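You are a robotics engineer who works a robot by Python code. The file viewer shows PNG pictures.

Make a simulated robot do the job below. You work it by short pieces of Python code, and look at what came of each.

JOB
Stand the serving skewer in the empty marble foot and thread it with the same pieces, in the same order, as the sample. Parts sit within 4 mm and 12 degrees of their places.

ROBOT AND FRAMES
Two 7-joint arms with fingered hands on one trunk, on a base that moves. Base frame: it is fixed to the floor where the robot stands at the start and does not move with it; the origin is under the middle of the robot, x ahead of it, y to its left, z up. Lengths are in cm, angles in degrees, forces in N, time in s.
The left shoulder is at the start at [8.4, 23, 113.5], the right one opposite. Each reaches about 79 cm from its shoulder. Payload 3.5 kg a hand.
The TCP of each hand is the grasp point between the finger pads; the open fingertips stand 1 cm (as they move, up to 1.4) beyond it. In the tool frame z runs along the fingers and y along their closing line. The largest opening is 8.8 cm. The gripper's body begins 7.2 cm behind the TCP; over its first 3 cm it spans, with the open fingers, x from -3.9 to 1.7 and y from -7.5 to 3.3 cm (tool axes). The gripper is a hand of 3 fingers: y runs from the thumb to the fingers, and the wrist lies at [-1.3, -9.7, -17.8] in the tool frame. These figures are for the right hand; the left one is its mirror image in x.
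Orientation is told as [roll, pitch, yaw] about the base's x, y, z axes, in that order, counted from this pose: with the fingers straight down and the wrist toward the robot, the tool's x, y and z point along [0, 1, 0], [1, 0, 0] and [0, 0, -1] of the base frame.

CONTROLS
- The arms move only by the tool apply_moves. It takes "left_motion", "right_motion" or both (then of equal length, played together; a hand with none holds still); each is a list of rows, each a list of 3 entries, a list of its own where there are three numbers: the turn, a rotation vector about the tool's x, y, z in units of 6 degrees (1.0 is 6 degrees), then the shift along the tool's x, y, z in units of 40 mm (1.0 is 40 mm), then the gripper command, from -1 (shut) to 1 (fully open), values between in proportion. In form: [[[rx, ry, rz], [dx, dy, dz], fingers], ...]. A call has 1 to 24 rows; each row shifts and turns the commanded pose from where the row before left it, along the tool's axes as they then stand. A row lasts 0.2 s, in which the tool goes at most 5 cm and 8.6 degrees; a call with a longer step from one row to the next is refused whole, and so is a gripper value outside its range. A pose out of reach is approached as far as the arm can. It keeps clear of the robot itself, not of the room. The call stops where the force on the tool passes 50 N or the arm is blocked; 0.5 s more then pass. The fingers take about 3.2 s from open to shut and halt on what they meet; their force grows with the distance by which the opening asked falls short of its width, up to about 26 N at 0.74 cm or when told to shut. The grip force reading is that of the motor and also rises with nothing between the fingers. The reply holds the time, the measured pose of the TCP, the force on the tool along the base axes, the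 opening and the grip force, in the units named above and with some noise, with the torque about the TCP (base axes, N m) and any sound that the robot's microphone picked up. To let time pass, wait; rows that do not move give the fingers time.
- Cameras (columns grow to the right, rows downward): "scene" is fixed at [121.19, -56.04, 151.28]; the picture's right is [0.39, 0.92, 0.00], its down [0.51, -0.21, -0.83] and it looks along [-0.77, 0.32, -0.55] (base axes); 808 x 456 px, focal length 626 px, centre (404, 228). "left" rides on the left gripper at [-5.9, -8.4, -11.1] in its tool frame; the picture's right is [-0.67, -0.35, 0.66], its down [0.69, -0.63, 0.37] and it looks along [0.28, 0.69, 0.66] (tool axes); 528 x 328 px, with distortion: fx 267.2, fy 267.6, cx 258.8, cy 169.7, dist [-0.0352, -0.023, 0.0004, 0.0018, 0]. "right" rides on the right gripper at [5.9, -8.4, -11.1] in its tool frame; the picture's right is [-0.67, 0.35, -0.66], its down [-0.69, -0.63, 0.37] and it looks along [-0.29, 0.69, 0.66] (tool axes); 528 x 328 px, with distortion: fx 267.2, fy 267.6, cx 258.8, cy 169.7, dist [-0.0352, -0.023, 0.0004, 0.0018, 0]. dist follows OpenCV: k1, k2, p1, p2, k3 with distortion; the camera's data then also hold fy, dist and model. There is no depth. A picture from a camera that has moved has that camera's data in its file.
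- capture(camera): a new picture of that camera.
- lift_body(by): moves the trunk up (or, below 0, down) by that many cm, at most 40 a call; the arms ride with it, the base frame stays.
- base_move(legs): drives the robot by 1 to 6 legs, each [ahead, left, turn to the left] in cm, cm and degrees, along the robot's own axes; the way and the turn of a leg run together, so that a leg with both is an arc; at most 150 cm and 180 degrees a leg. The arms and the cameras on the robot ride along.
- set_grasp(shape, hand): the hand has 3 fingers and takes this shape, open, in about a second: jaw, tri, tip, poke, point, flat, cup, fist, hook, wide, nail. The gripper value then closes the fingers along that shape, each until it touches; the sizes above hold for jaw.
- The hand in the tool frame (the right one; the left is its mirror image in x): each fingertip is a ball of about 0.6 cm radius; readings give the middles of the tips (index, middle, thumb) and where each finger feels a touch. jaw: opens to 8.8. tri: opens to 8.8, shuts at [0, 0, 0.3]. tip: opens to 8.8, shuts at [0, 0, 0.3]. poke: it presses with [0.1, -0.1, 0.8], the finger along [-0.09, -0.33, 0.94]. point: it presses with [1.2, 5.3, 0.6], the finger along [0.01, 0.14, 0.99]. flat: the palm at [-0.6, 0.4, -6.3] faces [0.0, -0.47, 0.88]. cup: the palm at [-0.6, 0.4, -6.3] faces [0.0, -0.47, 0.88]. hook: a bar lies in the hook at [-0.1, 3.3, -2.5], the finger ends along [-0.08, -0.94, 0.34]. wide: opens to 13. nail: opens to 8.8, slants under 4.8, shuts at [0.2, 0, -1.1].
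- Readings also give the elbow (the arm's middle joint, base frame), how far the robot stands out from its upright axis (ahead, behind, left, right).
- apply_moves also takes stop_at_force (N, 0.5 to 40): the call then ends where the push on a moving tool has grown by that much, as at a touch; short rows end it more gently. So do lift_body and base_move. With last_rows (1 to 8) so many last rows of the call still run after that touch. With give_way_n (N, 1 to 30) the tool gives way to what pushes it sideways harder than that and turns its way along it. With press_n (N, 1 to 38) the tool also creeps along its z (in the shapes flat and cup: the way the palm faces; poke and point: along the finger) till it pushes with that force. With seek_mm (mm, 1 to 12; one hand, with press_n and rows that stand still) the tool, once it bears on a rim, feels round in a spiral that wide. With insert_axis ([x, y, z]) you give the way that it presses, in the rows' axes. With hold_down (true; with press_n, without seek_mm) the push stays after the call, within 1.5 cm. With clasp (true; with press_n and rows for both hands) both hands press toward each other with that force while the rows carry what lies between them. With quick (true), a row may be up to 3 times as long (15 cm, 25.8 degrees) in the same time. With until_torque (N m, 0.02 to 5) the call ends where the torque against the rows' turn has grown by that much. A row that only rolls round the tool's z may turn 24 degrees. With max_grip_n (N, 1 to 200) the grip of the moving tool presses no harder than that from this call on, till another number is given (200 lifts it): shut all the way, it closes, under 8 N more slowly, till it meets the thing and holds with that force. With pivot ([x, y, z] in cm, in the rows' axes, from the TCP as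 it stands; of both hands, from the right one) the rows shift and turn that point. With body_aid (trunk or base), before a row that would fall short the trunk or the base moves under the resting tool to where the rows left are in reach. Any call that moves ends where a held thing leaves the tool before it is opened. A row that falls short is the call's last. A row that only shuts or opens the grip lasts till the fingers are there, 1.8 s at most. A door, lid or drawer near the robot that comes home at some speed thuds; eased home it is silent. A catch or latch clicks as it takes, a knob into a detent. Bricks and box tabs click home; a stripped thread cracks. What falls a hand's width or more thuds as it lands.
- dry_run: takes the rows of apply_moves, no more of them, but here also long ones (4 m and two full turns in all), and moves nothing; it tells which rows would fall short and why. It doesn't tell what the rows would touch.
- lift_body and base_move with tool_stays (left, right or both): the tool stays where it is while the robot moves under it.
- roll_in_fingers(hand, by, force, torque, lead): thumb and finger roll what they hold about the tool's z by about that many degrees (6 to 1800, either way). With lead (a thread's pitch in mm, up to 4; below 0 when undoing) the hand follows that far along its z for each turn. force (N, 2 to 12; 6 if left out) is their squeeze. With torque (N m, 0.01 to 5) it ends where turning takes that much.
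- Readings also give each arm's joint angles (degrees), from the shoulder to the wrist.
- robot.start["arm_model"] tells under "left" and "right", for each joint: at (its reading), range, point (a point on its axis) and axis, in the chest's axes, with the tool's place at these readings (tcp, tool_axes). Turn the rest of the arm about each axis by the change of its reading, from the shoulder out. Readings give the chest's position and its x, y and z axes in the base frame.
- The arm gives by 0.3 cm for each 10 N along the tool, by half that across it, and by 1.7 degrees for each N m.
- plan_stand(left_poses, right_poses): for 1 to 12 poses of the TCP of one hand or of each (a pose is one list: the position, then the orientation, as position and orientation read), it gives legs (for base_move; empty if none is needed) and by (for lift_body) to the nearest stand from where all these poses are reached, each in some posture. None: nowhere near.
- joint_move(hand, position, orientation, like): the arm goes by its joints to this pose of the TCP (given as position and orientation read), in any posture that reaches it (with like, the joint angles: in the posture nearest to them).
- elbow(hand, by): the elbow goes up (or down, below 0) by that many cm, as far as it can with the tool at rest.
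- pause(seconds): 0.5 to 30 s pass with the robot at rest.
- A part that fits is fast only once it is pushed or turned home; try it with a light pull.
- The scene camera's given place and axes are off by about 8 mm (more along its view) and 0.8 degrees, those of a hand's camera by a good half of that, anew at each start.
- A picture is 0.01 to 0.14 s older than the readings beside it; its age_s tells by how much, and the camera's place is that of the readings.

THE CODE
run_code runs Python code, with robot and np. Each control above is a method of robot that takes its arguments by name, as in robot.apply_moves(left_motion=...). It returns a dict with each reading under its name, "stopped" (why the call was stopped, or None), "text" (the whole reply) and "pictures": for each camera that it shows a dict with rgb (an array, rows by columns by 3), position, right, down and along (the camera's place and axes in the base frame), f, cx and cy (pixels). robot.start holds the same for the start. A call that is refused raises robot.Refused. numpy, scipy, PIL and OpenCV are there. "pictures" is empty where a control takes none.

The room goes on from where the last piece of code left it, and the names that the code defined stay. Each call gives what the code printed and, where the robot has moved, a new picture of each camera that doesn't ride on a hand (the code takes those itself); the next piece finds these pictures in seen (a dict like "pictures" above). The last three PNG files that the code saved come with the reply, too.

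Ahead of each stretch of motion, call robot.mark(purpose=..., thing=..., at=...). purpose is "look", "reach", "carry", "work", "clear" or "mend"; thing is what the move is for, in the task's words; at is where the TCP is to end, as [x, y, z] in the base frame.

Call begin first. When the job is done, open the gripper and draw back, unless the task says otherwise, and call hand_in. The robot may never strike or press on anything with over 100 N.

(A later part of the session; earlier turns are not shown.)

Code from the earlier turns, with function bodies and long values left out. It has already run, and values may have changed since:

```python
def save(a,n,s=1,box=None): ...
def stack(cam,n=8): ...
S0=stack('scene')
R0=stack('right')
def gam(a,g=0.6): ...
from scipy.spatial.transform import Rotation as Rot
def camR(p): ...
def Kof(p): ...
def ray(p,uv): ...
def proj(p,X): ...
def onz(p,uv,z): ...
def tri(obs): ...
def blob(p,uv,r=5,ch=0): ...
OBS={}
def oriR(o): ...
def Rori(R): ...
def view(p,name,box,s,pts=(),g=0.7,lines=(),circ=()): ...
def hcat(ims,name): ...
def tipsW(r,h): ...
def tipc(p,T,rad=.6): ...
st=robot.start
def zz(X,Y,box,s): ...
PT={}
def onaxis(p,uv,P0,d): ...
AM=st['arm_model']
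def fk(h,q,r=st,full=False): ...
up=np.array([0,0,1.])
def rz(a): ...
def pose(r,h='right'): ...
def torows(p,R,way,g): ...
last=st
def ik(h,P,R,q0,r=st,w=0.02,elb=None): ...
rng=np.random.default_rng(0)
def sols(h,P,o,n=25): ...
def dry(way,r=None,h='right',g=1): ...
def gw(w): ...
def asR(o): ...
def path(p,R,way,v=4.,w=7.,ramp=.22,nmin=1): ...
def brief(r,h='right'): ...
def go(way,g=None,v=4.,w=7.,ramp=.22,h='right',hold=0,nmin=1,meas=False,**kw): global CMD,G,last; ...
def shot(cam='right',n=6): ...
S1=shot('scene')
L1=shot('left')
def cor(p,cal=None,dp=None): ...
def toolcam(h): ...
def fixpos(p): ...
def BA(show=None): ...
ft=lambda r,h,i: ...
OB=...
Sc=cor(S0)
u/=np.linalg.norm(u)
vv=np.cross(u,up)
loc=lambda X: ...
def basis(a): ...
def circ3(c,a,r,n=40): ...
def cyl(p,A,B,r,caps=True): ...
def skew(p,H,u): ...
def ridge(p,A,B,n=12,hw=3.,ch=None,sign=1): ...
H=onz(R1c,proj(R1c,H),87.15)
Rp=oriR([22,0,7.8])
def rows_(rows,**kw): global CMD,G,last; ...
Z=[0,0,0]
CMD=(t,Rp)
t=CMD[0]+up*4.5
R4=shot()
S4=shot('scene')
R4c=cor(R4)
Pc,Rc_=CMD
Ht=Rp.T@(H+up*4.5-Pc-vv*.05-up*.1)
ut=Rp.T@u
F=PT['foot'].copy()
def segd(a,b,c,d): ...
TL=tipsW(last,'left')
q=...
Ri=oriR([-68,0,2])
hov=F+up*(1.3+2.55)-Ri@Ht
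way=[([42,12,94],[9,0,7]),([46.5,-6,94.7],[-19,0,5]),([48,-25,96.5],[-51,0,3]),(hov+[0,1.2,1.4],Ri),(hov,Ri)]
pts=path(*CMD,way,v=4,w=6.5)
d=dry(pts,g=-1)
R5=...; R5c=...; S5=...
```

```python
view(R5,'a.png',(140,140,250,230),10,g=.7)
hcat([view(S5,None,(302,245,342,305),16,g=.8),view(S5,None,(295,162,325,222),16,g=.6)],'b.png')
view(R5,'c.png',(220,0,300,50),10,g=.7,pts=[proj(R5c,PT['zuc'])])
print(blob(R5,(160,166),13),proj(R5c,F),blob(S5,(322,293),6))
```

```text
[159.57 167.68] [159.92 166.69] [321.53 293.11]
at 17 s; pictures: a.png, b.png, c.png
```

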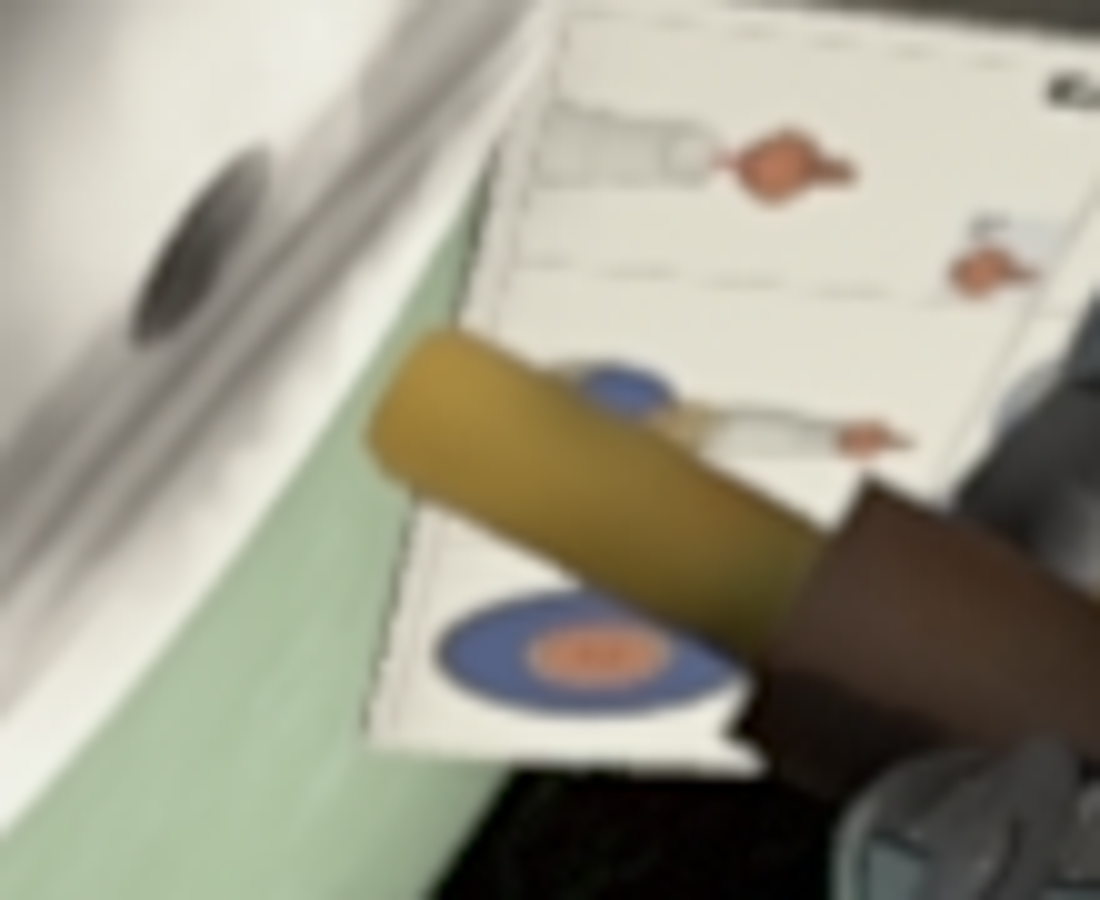

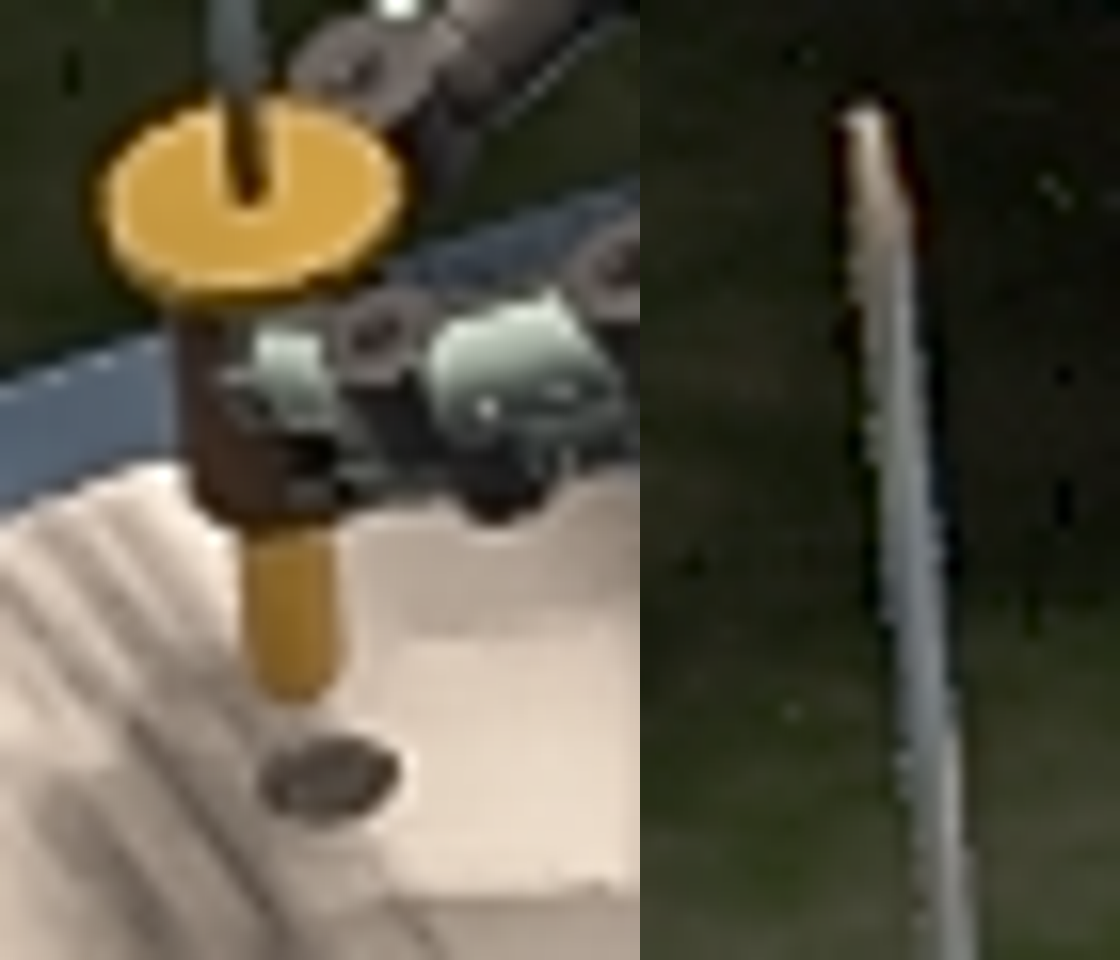

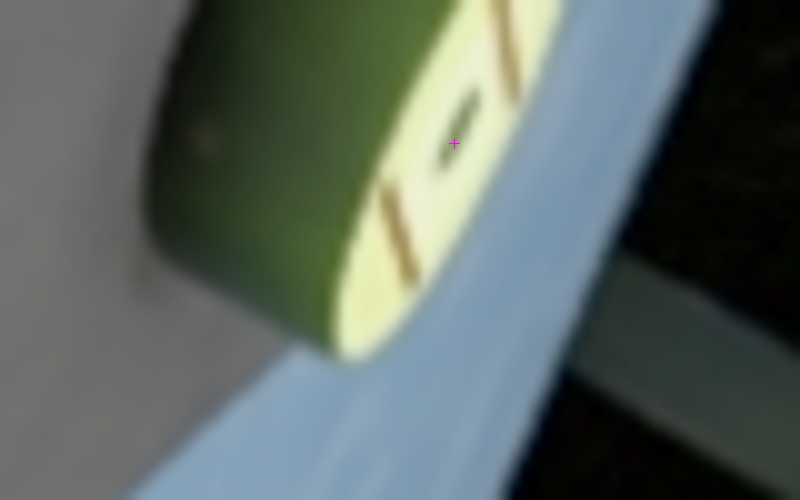

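```python
b=(140,140);bs_=(302,245)
OB[:]=[o for o in OB if not(o[1]=='foot' and o[0] is S0)]
OB+=[(S0,'foot',(OBS['foot']['S']+zz(329,779,bs_,16))/2,.25),(R5,'foot',zz(201,248,b,10),.4),(R5,'zuc',zz(460,130,(220,0),10),.4),
 (R5,'pin5',zz(402,380,b,10),.6),(S0,'pin5',zz(299,680,bs_,16),.4)]
BA(['foot','pin5','zuc','mush','lem','tom','bNR'])
Sc=cor(S0);R5c=cor(R5)
def plane(p,uvs):
    V=np.array([ray(p,uv) for uv in uvs]); n=np.linalg.svd(V)[2][-1]; return n,p['position'],(V@n)*p['f']
rs=np.r_[ridge(S5,(309.8,176),(316.1,246),12,4),[zz(252,195,bs_,16),zz(294,600,bs_,16)]]
rr=np.r_[ridge(R5,(325,257),(410,303),8,7),[zz(402,380,b,10),zz(797,607,b,10)]]
n1,o1,e1=plane(Sc,rs);n2,o2,e2=plane(R5c,rr); print(e1,e2)
ax=np.cross(n1,n2);ax/=np.linalg.norm(ax)*np.sign(ax[2]); print('axis',np.degrees(ax))
def linez(z): return np.linalg.solve(np.array([n1,n2,up]),[n1@o1,n2@o2,z])
F=PT['foot'].copy(); print(linez(F[2])-F,linez(PT['pin5'][2])-F,PT['pin5']-F)
print('guard',onaxis(Sc,zz(252,195,bs_,16),linez(90),ax),'tip',onaxis(Sc,zz(226,108,(295,162),16),linez(90),ax),'hend',onaxis(R5c,zz(797,607,b,10),linez(90),ax))
for q in[(135,345),(268,150)]: print('hole r',onaxis(R5c,zz(*q,b,10),F,up)[1])
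for q in[(600,402),(520,548)]: print('pin r',onaxis(R5c,zz(*q,b,10),linez(90),ax)[1])
```

```text
cost 17.1 82
scene [-0.03 -0.37  0.93 -0.4   0.28 -0.6 ] [0.26 0.38 0.25 0.23 0.15 0.12]
left [ 0.34  0.02  0.64 -0.16  0.12 -0.24] [0.11 0.1  0.17 0.2  0.22 0.15]
right [ 0.19  0.29 -0.52 -0.53  0.42 -0.41] [0.07 0.07 0.14 0.17 0.17 0.15]
foot [ 47.38 -38.13  89.02] [0.11 0.09 0.09]
pin5 [ 47.43 -38.34  90.35] [0.12 0.1  0.09]
zuc [ 63.52 -33.12  87.85] [0.13 0.09 0.09]
mush [ 57.67 -23.96  88.23] [0.12 0.08 0.1 ]
lem [ 63.03 -15.45  87.34] [0.13 0.08 0.1 ]
tom [ 55.88 -13.14  88.94] [0.12 0.08 0.1 ]
bNR [ 56.45 -39.39  85.63] [0.15 0.11 0.11]
[array([-0.04, -0.01, -0.  , -0.02, -0.01, -0.03]), array([ 0.01, -0.01,  0.02,  0.01, -0.  ,  0.01]), array([-0.  ,  0.04,  0.  , -0.01, -0.  , -0.01])]
[ 0.05 -0.07 -0.13 -0.03  0.07  0.3   0.11  0.09 -0.11 -0.2  -0.   -0.19 -0.07  0.18] [-0.02 -0.   -0.01  0.04  0.03  0.08  0.04 -0.03  0.43 -0.52]
axis [ 2.68 -1.17 57.22]
[-0.02 -0.19  0.  ] [ 0.04 -0.22  1.33] [ 0.06 -0.21  1.33]
guard (array([ 47.69, -38.47,  96.31]), np.float64(0.009655293235596015)) tip (array([ 48.4 , -38.78, 111.38]), np.float64(0.050912684113194745)) hend (array([ 47.54, -38.4 ,  92.99]), np.float64(0.03079338389774389))
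hole r 0.6566485071490649
hole r 0.6736829497981547
pin r 0.46296423183982033
pin r 0.49271111868542955
at 17 s; pictures: none, as the robot has not moved
```

```python
def align(a,b):
    c=np.cross(a,b); s=np.linalg.norm(c); return Rot.from_rotvec(c/s*np.arctan2(s,a@b)).as_matrix() if s>1e-9 else np.eye(3)
Pm,Rm=pose(last); pe=linez(PT['pin5'][2]); dR=align(ax,up)
newP=lambda z: CMD0[0]+(np.r_[F[:2],z]+dR@(Pm-pe)-Pm)
CMD0=CMD; Rn=dR@CMD[1]
way=[(newP(F[2]+.55),Rn),(newP(F[2]-.5),Rn),(newP(F[2]-2.75),Rn)]
print(way[-1][0],Rori(Rn),dry(way,g=-1))
robot.mark(purpose='carry',thing='serving skewer',at=way[-1][0].tolist())
go(way,v=.4,w=1.2,ramp=.1,stop_at_force=5)
R6=shot(); S6=shot('scene'); fixpos(R6); R6c=cor(R6)
view(R6,'a.png',(0,0,528,328),2.4,g=.6)
view(S6,'c.png',(270,160,400,345),6,g=.6,lines=skew(Sc,F,-up))
```

```text
[ 47.1  -37.63  90.44] [-69.26  -2.64   2.03] every row is in reach
right fingertips at the last pose, as now bent (base frame): [[48.4, -37.8, 89.9], [48.5, -38.2, 91.3], [46.1, -37.9, 90.3]]
13 rows
stopped None t 20.0
   right_position: [47.17, -37.62, 90.71]
   right_orientation: [-69.4, -2.9, 2.0]
   right_ft_force: [0.7, 0.0, 3.5]
   right_ft_torque: [0.01, 0.02, 0.03]
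   right_grip_width: 1.38
   right_finger_force: 15.0
   right_shape: jaw
   right_fingertips: [[0.46, 1.36, 0.42], [-0.92, 1.5, 0.3], [0.09, -1.02, 0.22]]
   right_touch: [[0.52, 0.94, 0.4], [-0.89, 1.07, 0.36], [0.11, -0.61, 0.2]]
   right_joint angles: [93.0, 67.8, -111.7, 127.2, 79.1, -147.0, 122.9]
   right_elbow: [30.59, -43.92, 115.1]
   right joints allow a turn about the tool's z of: [0.0, -170.0]
   robot x, y, heading: [0.18, 0.23, -0.1]
   chest position: [2.73, -0.09, 111.5]
at 20 s; pictures: scene, a.png, c.png
```

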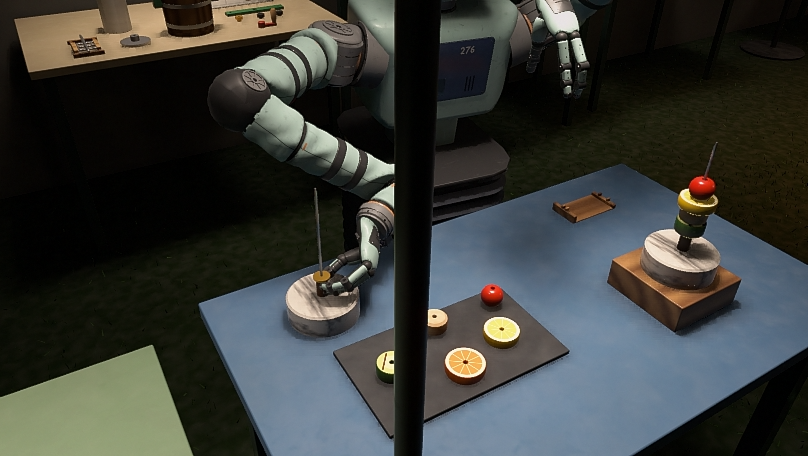

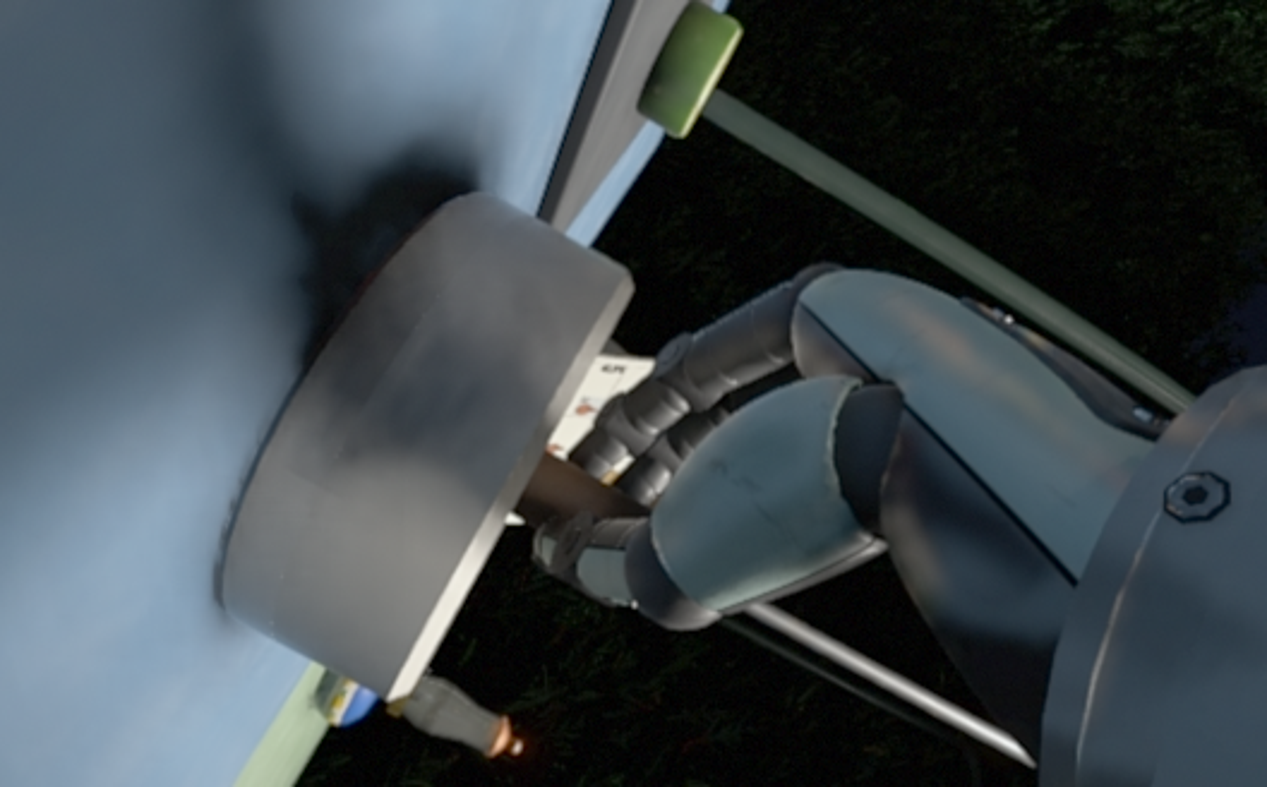

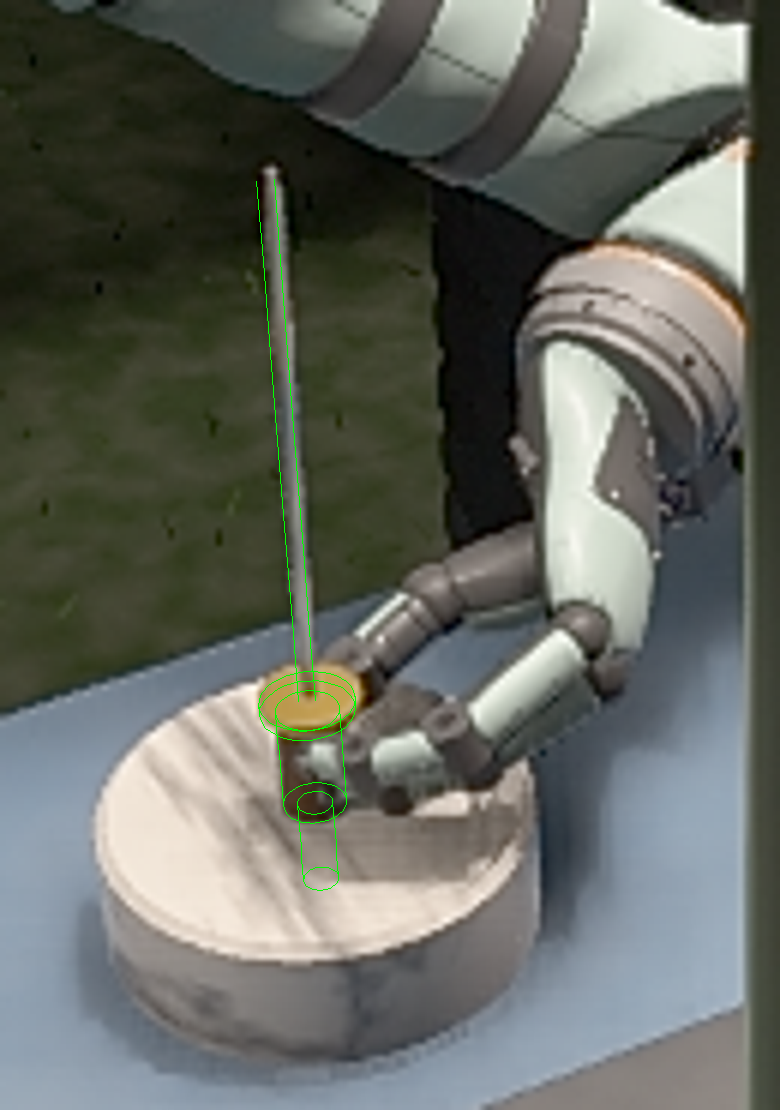

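```python
robot.mark(purpose='work',thing='serving skewer',at=[47.15,-37.62,90.6])
dn=(CMD[1].T@(-up)).tolist()
rows_([[Z,Z,-1]]*5,press_n=10,insert_axis=dn); CMD=None
R7=shot(); S7=shot('scene')
hcat([view(S6,None,(295,180,345,305),8,g=.6,lines=skew(Sc,F,-up)),view(S7,None,(295,180,345,305),8,g=.6,lines=skew(Sc,F,-up)),view(S7,None,(295,180,345,305),8,g=.6)],'c.png')
hcat([view(R6,None,(190,160,290,270),6,g=.6),view(R7,None,(190,160,290,270),6,g=.6)],'a.png')
```

```text
stopped None t 21.2
   right_position: [47.26, -37.55, 90.53]
   right_orientation: [-69.5, -3.1, 2.1]
   right_ft_force: [1.5, -1.3, 7.9]
   right_mean force: [1.01, -0.19, 6.16]
   right_ft_torque: [0.0, 0.02, 0.01]
   right_grip_width: 1.38
   right_finger_force: 14.7
   right_shape: jaw
   right_fingertips: [[0.46, 1.36, 0.42], [-1.01, 1.52, 0.29], [-0.06, -1.04, 0.2]]
   right_touch: [[0.44, 1.07, 0.41], [-0.98, 1.08, 0.28], [-0.12, -0.59, 0.18]]
   right_joint angles: [92.7, 67.6, -111.8, 126.9, 78.9, -147.1, 123.2]
   right_elbow: [30.89, -43.98, 114.98]
   right joints allow a turn about the tool's z of: [0.0, -170.0]
   robot x, y, heading: [0.18, 0.23, -0.1]
   chest position: [2.82, -0.18, 111.53]
at 21 s; pictures: scene, c.png, a.png
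```

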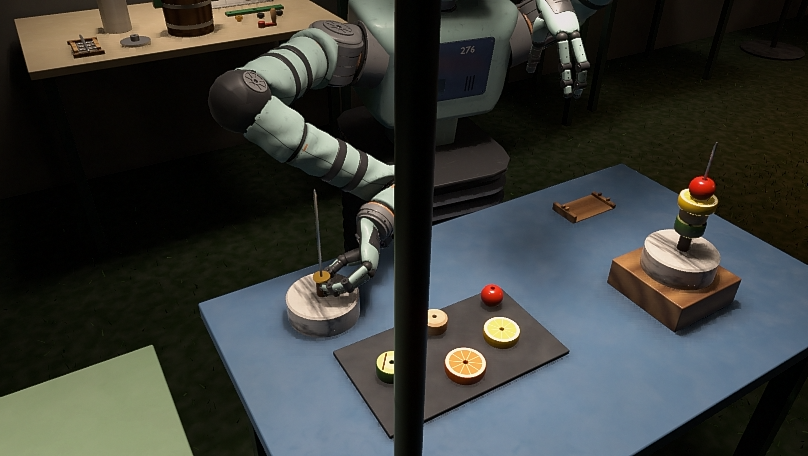

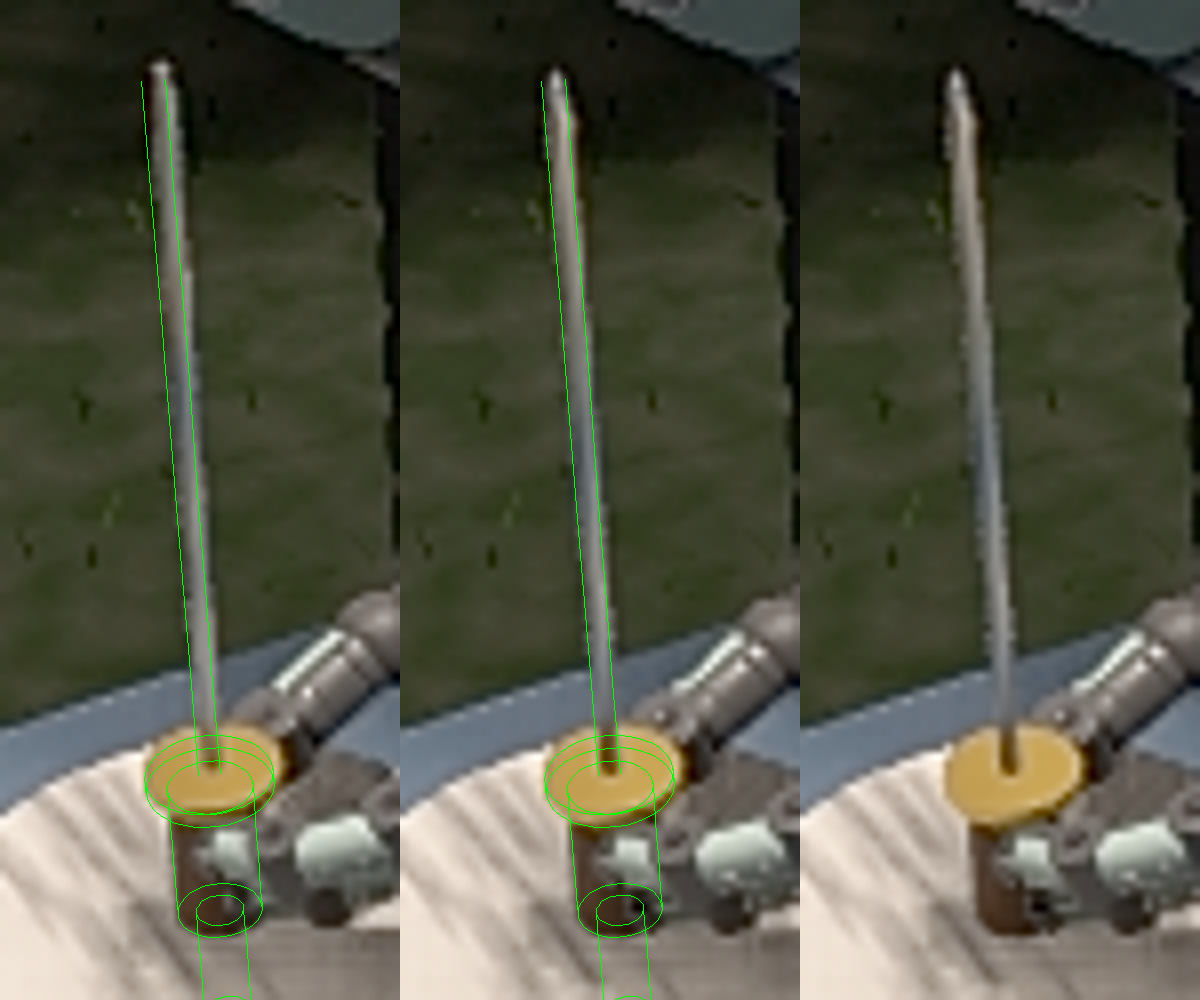

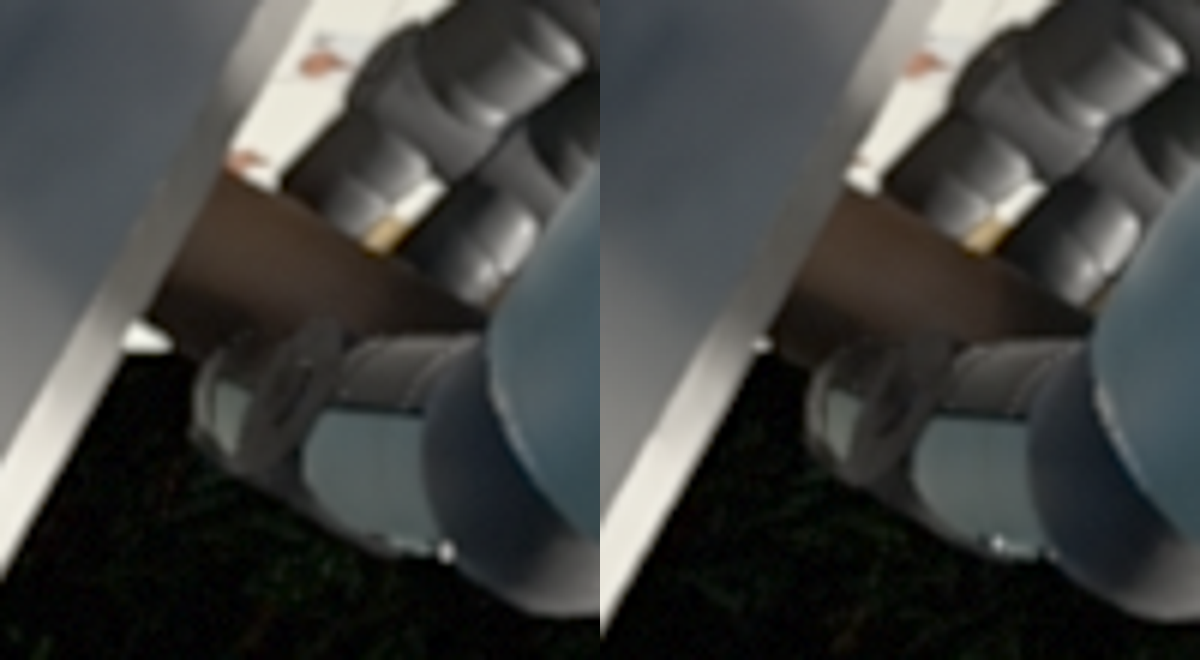

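```python
Lc=cor(L1); Rc=cor(R0); R6c=cor(R6)
ZB=85.63
D={'zuc':4.6,'mush':4.2,'lem':5.6,'ora':6.0,'tom':3.6}
def piece(p,c,k,zb=None,a=up,h=None): 
    h=h or (PT[k][2]-ZB); return cyl(p,c,c-a*h,D[k]/2)
view(L1,'a.png',(380,40,528,225),6,g=.8,lines=sum([piece(Lc,PT[k],k) for k in D],[]))
view(S7,'b.png',(365,275,535,395),7,g=.8,lines=sum([piece(Sc,PT[k],k) for k in D],[]))
view(R6,'c.png',(240,0,330,75),12,g=.7,lines=piece(R6c,PT['zuc'],'zuc'))
TIP=F+up*18.5
def sols(h,P,o,n=30):
    lo,hi=np.array(AM[h]['range']).T; out=[]
    for i in range(n):
        q0=rng.uniform(lo,hi); q0[5]=-abs(q0[5])
        q,e=ik(h,np.array(P),oriR(o),q0,last)
        if e<.3 and q[5]<0: out.append((q,fk(h,q,last,True)[2]))
    out.sort(key=lambda x:x[1][3][2]); print(P,o); zl=-99
    for q,J in out:
        if J[3][2]-zl>4: zl=J[3][2]; print('   ',q.round(0),'elbow',J[3].round(0),'wrist',J[5].round(0),'clear %.1f'%segd(J[3],J[5],F,TIP))
for o in([30,0,-90],[30,0,-115],[-35,0,0],[-35,0,-25]):
    sols('right',[63.5,-33.1,87.2],o); sols('right',[47.4,-38.1,110],o); sols('right',[47.4,-38.1,94],o)
```

```text
[63.5, -33.1, 87.2] [30, 0, -90]
    [  47.   10.    6.   87.    9. -118.  133.] elbow [ 28. -26.  89.] wrist [ 54. -23. 102.] clear 14.0
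    [ 64. -20.  53.  88. -43. -81.  92.] elbow [ 29. -11.  94.] wrist [ 54. -23. 102.] clear 15.9
    [  76.   58.  -73.   89.   75. -111. -172.] elbow [ 32. -42. 108.] wrist [ 54. -23. 102.] clear 7.0
    [  88.   59.  -91.   89.   80. -102. -169.] elbow [ 33. -41. 113.] wrist [ 54. -23. 102.] clear 7.0
    [ 102.   57. -112.   89.   84.  -89. -167.] elbow [ 35. -39. 117.] wrist [ 54. -23. 102.] clear 8.1
    [ 118.   47. -141.   88.   90.  -68. -166.] elbow [ 36. -33. 123.] wrist [ 54. -23. 102.] clear 11.4
[47.4, -38.1, 110] [30, 0, -90]
    [  70.    1.   32.  126.   12. -164.  106.] elbow [ 35. -19.  98.] wrist [ 37. -28. 125.] clear 18.4
    [  83.  -14.   49.  126.  -32. -123.   66.] elbow [ 34. -11. 102.] wrist [ 37. -28. 125.] clear 21.2
    [  98.  -22.   66.  127.  -49. -101.   51.] elbow [ 33.  -6. 108.] wrist [ 37. -28. 125.] clear 22.1
    [  73.   89.  -36.  126.  136. -162. -145.] elbow [ 21. -51. 117.] wrist [ 37. -28. 125.] clear 21.2
    [136. -23. 110. 127. -76. -60.  34.] elbow [ 28.  -1. 122.] wrist [ 37. -28. 125.] clear 22.2
    [ -37.  125.   63.  119.  115. -118. -172.] elbow [ 16. -48. 126.] wrist [ 37. -28. 125.] clear 22.2
[47.4, -38.1, 94] [30, 0, -90]
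    [  35.    3.   20.  130.   19. -144.  119.] elbow [ 22. -24.  85.] wrist [ 37. -28. 109.] clear 14.0
    [  48.  -20.   40.  131.  -17. -112.   79.] elbow [ 25. -12.  89.] wrist [ 37. -28. 109.] clear 14.0
    [  77.   90.  -75.  132.   89. -120. -156.] elbow [ 21. -51. 116.] wrist [ 37. -28. 109.] clear 13.9
    [ 107.   89. -110.  132.   85. -108. -155.] elbow [ 22. -49. 121.] wrist [ 37. -28. 109.] clear 13.9
[63.5, -33.1, 87.2] [30, 0, -115]
    [  58.    3.   15.   71.   -5. -129.  157.] elbow [ 32. -21.  92.] wrist [ 59. -20. 102.] clear 17.6
    [  62.   33.  -34.   71.   73. -155. -151.] elbow [ 34. -34.  98.] wrist [ 59. -20. 102.] clear 10.5
    [ 101.  -20.  111.   72. -108.  -62.  126.] elbow [ 34.  -7. 107.] wrist [ 59. -20. 102.] clear 21.2
    [  93.   48.  -96.   72.  102. -117. -148.] elbow [ 37. -35. 112.] wrist [ 59. -20. 102.] clear 8.6
[47.4, -38.1, 110] [30, 0, -115]
    [  72.   -1.   28.  115.  -13. -158.  121.] elbow [ 35. -18.  98.] wrist [ 42. -25. 125.] clear 19.0
    [  91.  -21.   57.  116.  -64. -107.   86.] elbow [ 33.  -7. 105.] wrist [ 42. -25. 125.] clear 22.1
    [ 143.  -22.  123.  116. -115.  -54.   85.] elbow [ 27.  -1. 124.] wrist [ 42. -25. 125.] clear 22.2
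    [ -25.  144.   42.  108.  134. -121. -150.] elbow [ 20. -41. 132.] wrist [ 42. -25. 125.] clear 22.2
[47.4, -38.1, 94] [30, 0, -115]
    [  47.  -13.   28.  120.  -24. -129.  118.] elbow [ 25. -15.  88.] wrist [ 42. -25. 109.] clear 14.0
    [  82.   79.  -77.  121.  123. -151. -115.] elbow [ 26. -48. 115.] wrist [ 42. -25. 109.] clear 11.9
    [ 102.   79. -101.  121.  115. -131. -124.] elbow [ 27. -47. 120.] wrist [ 42. -25. 109.] clear 12.4
    [ 119.   75. -123.  121.  110. -115. -130.] elbow [ 28. -44. 125.] wrist [ 42. -25. 109.] clear 12.9
    [ 136.   64. -147.  120.  108.  -93. -136.] elbow [ 29. -39. 130.] wrist [ 42. -25. 109.] clear 13.7
[63.5, -33.1, 87.2] [-35, 0, 0]
    [ 49.   4.  15.  87.   1. -98.   9.] elbow [ 28. -23.  89.] wrist [ 54. -24. 102.] clear 14.4
    [  52.   38.  -25.   87.   40. -108.   49.] elbow [ 30. -38.  95.] wrist [ 54. -24. 102.] clear 9.2
    [ 66.  55. -56.  88.  57. -99.  67.] elbow [ 31. -42. 104.] wrist [ 54. -24. 102.] clear 7.1
    [ 83.  60. -83.  88.  64. -88.  76.] elbow [ 33. -42. 111.] wrist [ 54. -24. 102.] clear 6.7
    [  97.   59. -105.   88.   68.  -78.   81.] elbow [ 34. -40. 116.] wrist [ 54. -24. 102.] clear 7.3
[47.4, -38.1, 110] [-35, 0, 0]
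    [  72.    1.   34.  124.   28. -164.    7.] elbow [ 35. -19.  98.] wrist [ 38. -29. 125.] clear 18.2
    [  83.  -12.   48.  125.  -12. -131.  -32.] elbow [ 35. -12. 102.] wrist [ 38. -29. 125.] clear 20.9
    [  99.  -21.   67.  126.  -32. -108.  -53.] elbow [ 33.  -6. 108.] wrist [ 38. -29. 125.] clear 22.1
    [  79.   92.  -43.  125.  105. -125.   79.] elbow [ 20. -51. 119.] wrist [ 38. -29. 125.] clear 21.6
    [ -47.  124.   75.  117.  100. -102.   71.] elbow [ 17. -48. 125.] wrist [ 38. -29. 125.] clear 22.2
    [  2. 146.  12. 119. 102. -65.  64.] elbow [ 13. -40. 136.] wrist [ 38. -29. 125.] clear 22.2
[47.4, -38.1, 94] [-35, 0, 0]
    [  42.   -8.   29.  129.   10. -123.  -10.] elbow [ 24. -18.  86.] wrist [ 38. -29. 109.] clear 13.5
    [  55.  -23.   47.  130.   -7. -106.  -35.] elbow [ 26. -10.  91.] wrist [ 38. -29. 109.] clear 13.5
    [  48.   83.  -39.  130.   75. -115.   82.] elbow [ 20. -52. 110.] wrist [ 38. -29. 109.] clear 13.4
    [  74.   90.  -70.  131.   73. -103.   87.] elbow [ 21. -51. 116.] wrist [ 38. -29. 109.] clear 13.4
    [ 104.   91. -106.  131.   70.  -93.   91.] elbow [ 21. -50. 121.] wrist [ 38. -29. 109.] clear 13.4
    [-47. 135.  43. 123.  71. -79.  92.] elbow [ 21. -46. 126.] wrist [ 38. -29. 109.] clear 13.4
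    [-32. 147.  22. 124.  69. -65.  98.] elbow [ 22. -41. 130.] wrist [ 38. -29. 109.] clear 13.4
[63.5, -33.1, 87.2] [-35, 0, -25]
    [  58.    5.   13.   71.   -9. -110.   40.] elbow [ 32. -22.  92.] wrist [ 59. -21. 102.] clear 16.8
    [  66.   39.  -43.   71.   57. -125.   85.] elbow [ 34. -35. 100.] wrist [ 59. -21. 102.] clear 9.2
    [  77.   46.  -65.   72.   71. -118.   93.] elbow [ 35. -37. 106.] wrist [ 59. -21. 102.] clear 8.0
    [  91.   49.  -91.   72.   83. -105.   97.] elbow [ 36. -36. 112.] wrist [ 59. -21. 102.] clear 8.1
    [ 111.   42. -130.   72.   98.  -80.   97.] elbow [ 37. -31. 119.] wrist [ 59. -21. 103.] clear 12.5
[47.4, -38.1, 110] [-35, 0, -25]
    [  75.   -5.   34.  115.  -19. -137.    1.] elbow [ 35. -16.  99.] wrist [ 42. -26. 125.] clear 19.7
    [  88.  -18.   52.  116.  -46. -109.  -20.] elbow [ 34.  -9. 104.] wrist [ 42. -26. 125.] clear 21.8
    [  96.   83.  -63.  116.  132. -160.  125.] elbow [ 25. -48. 120.] wrist [ 42. -26. 125.] clear 20.1
    [ 134.   84. -111.  116.  116. -125.  106.] elbow [ 22. -46. 128.] wrist [ 42. -26. 125.] clear 22.0
    [-18. 147.  33. 108. 117. -97.  91.] elbow [ 19. -40. 134.] wrist [ 42. -26. 125.] clear 22.2
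[47.4, -38.1, 94] [-35, 0, -25]
    [  41.    4.   15.  119.   10. -142.   34.] elbow [ 25. -24.  86.] wrist [ 42. -26. 109.] clear 13.5
    [  56.  -23.   42.  120.  -33. -101.   -9.] elbow [ 26. -10.  91.] wrist [ 42. -26. 109.] clear 13.5
    [  54.   69.  -39.  120.  108. -164.  129.] elbow [ 25. -48. 106.] wrist [ 42. -26. 109.] clear 11.5
    [  67.   76.  -57.  121.  100. -144.  122.] elbow [ 25. -49. 111.] wrist [ 42. -26. 109.] clear 11.5
    [131. -23. 138. 120. -74. -26. -56.] elbow [ 29.  -2. 118.] wrist [ 42. -26. 109.] clear 13.5
    [ -66.  141.   66.  112.   94. -107.  112.] elbow [ 25. -44. 122.] wrist [ 42. -26. 109.] clear 12.8
    [-50. 147.  45. 112.  95. -94. 111.] elbow [ 25. -41. 126.] wrist [ 42. -26. 109.] clear 13.2
at 21 s; pictures: a.png, b.png, c.png
```

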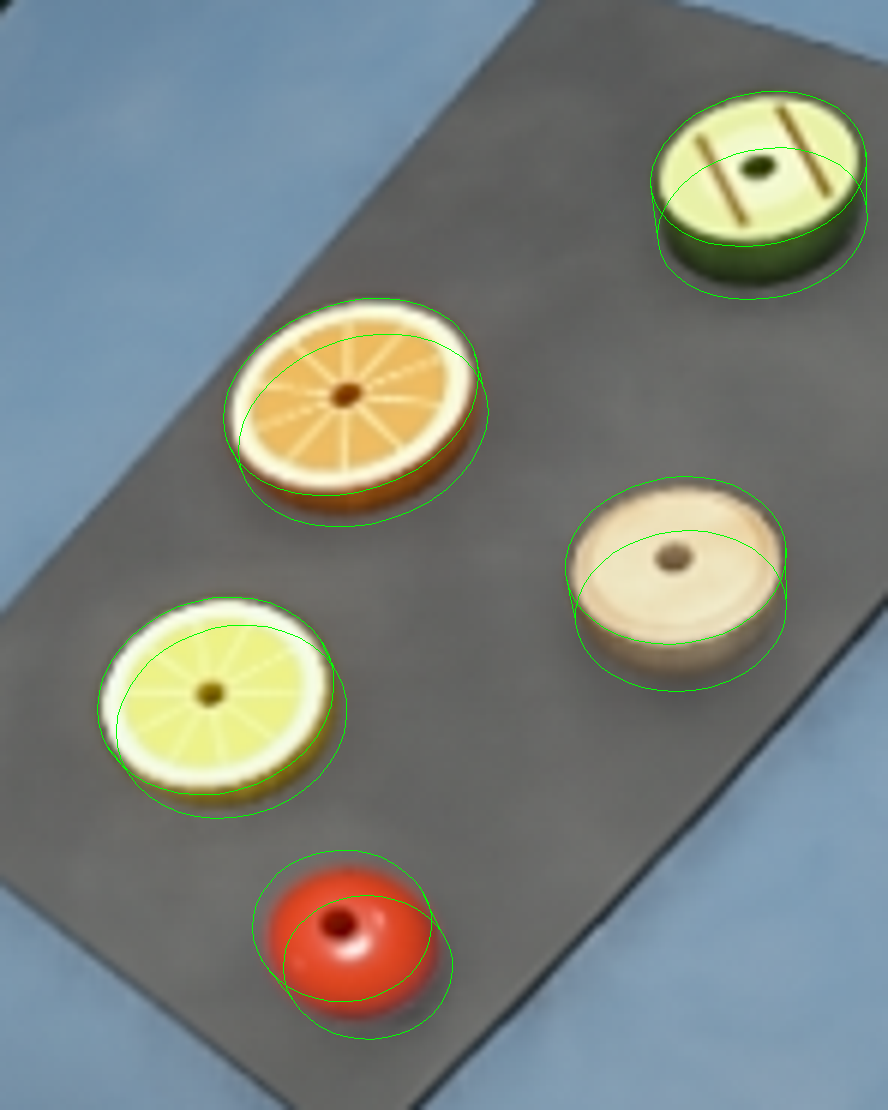

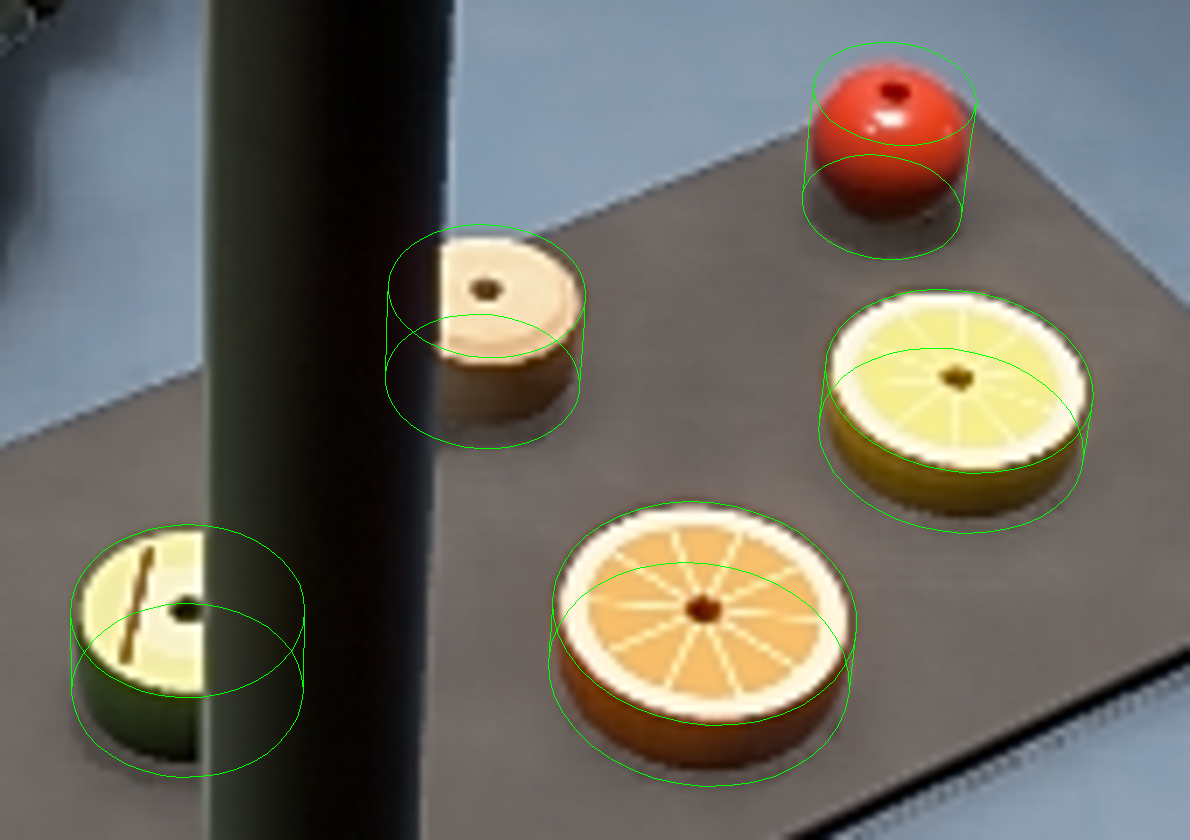

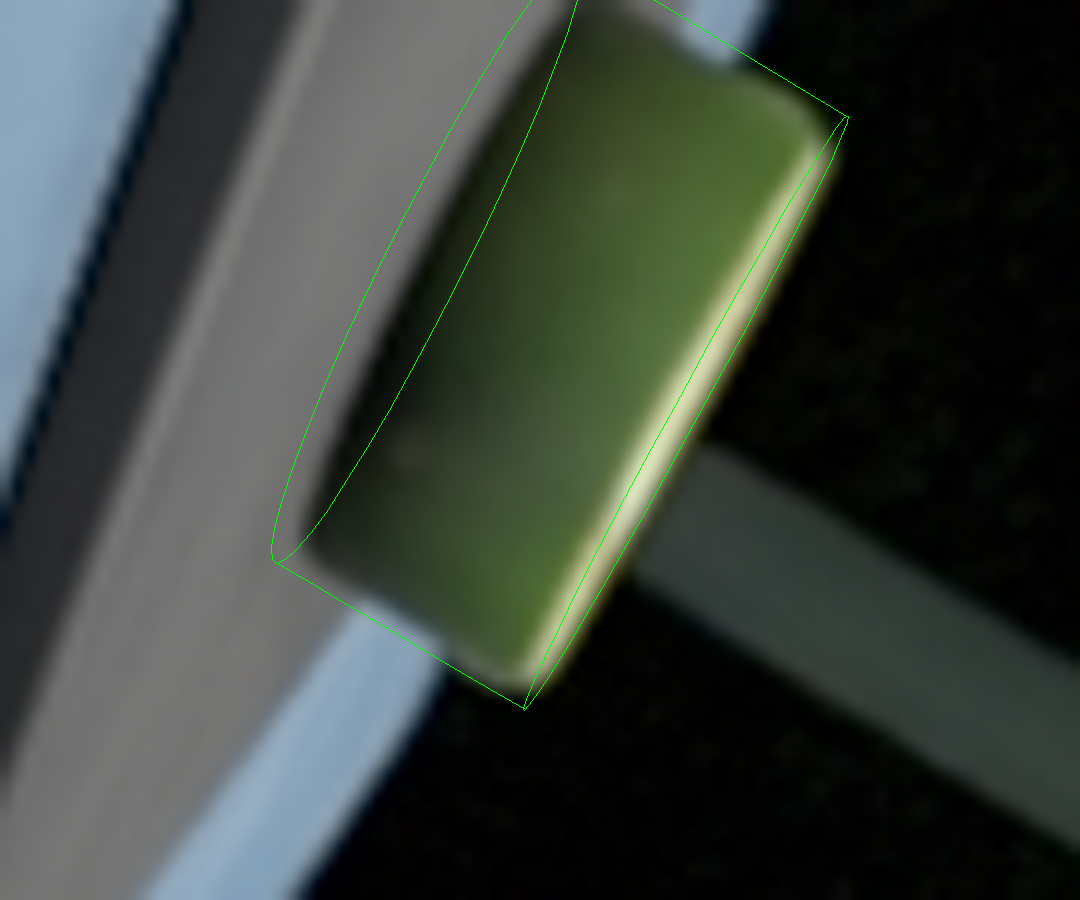

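```python
def rodlines(r,angs,h='right'):
    P_,R_=pose(r,h); return [proj(Sc,P_+np.array([[-.1,.1,.3],[-.1+14*np.sin(np.radians(a)),.1,.3-14*np.cos(np.radians(a))]])@R_.T) for a in angs]
hcat([view(S0,None,(180,0,320,150),4,g=.5,lines=rodlines(st,(-35,-30,-25,25))),view(S5,None,(300,160,420,310),4,g=.5,lines=rodlines(S5['rd'],(-35,-30,-25,25)))],'a.png')
view(S1,'b.png',(510,70,650,200),7,g=.5,lines=rodlines(S1['rd'],(-35,-30,-25,25)))
```

```text
at 21 s; pictures: a.png, b.png
```

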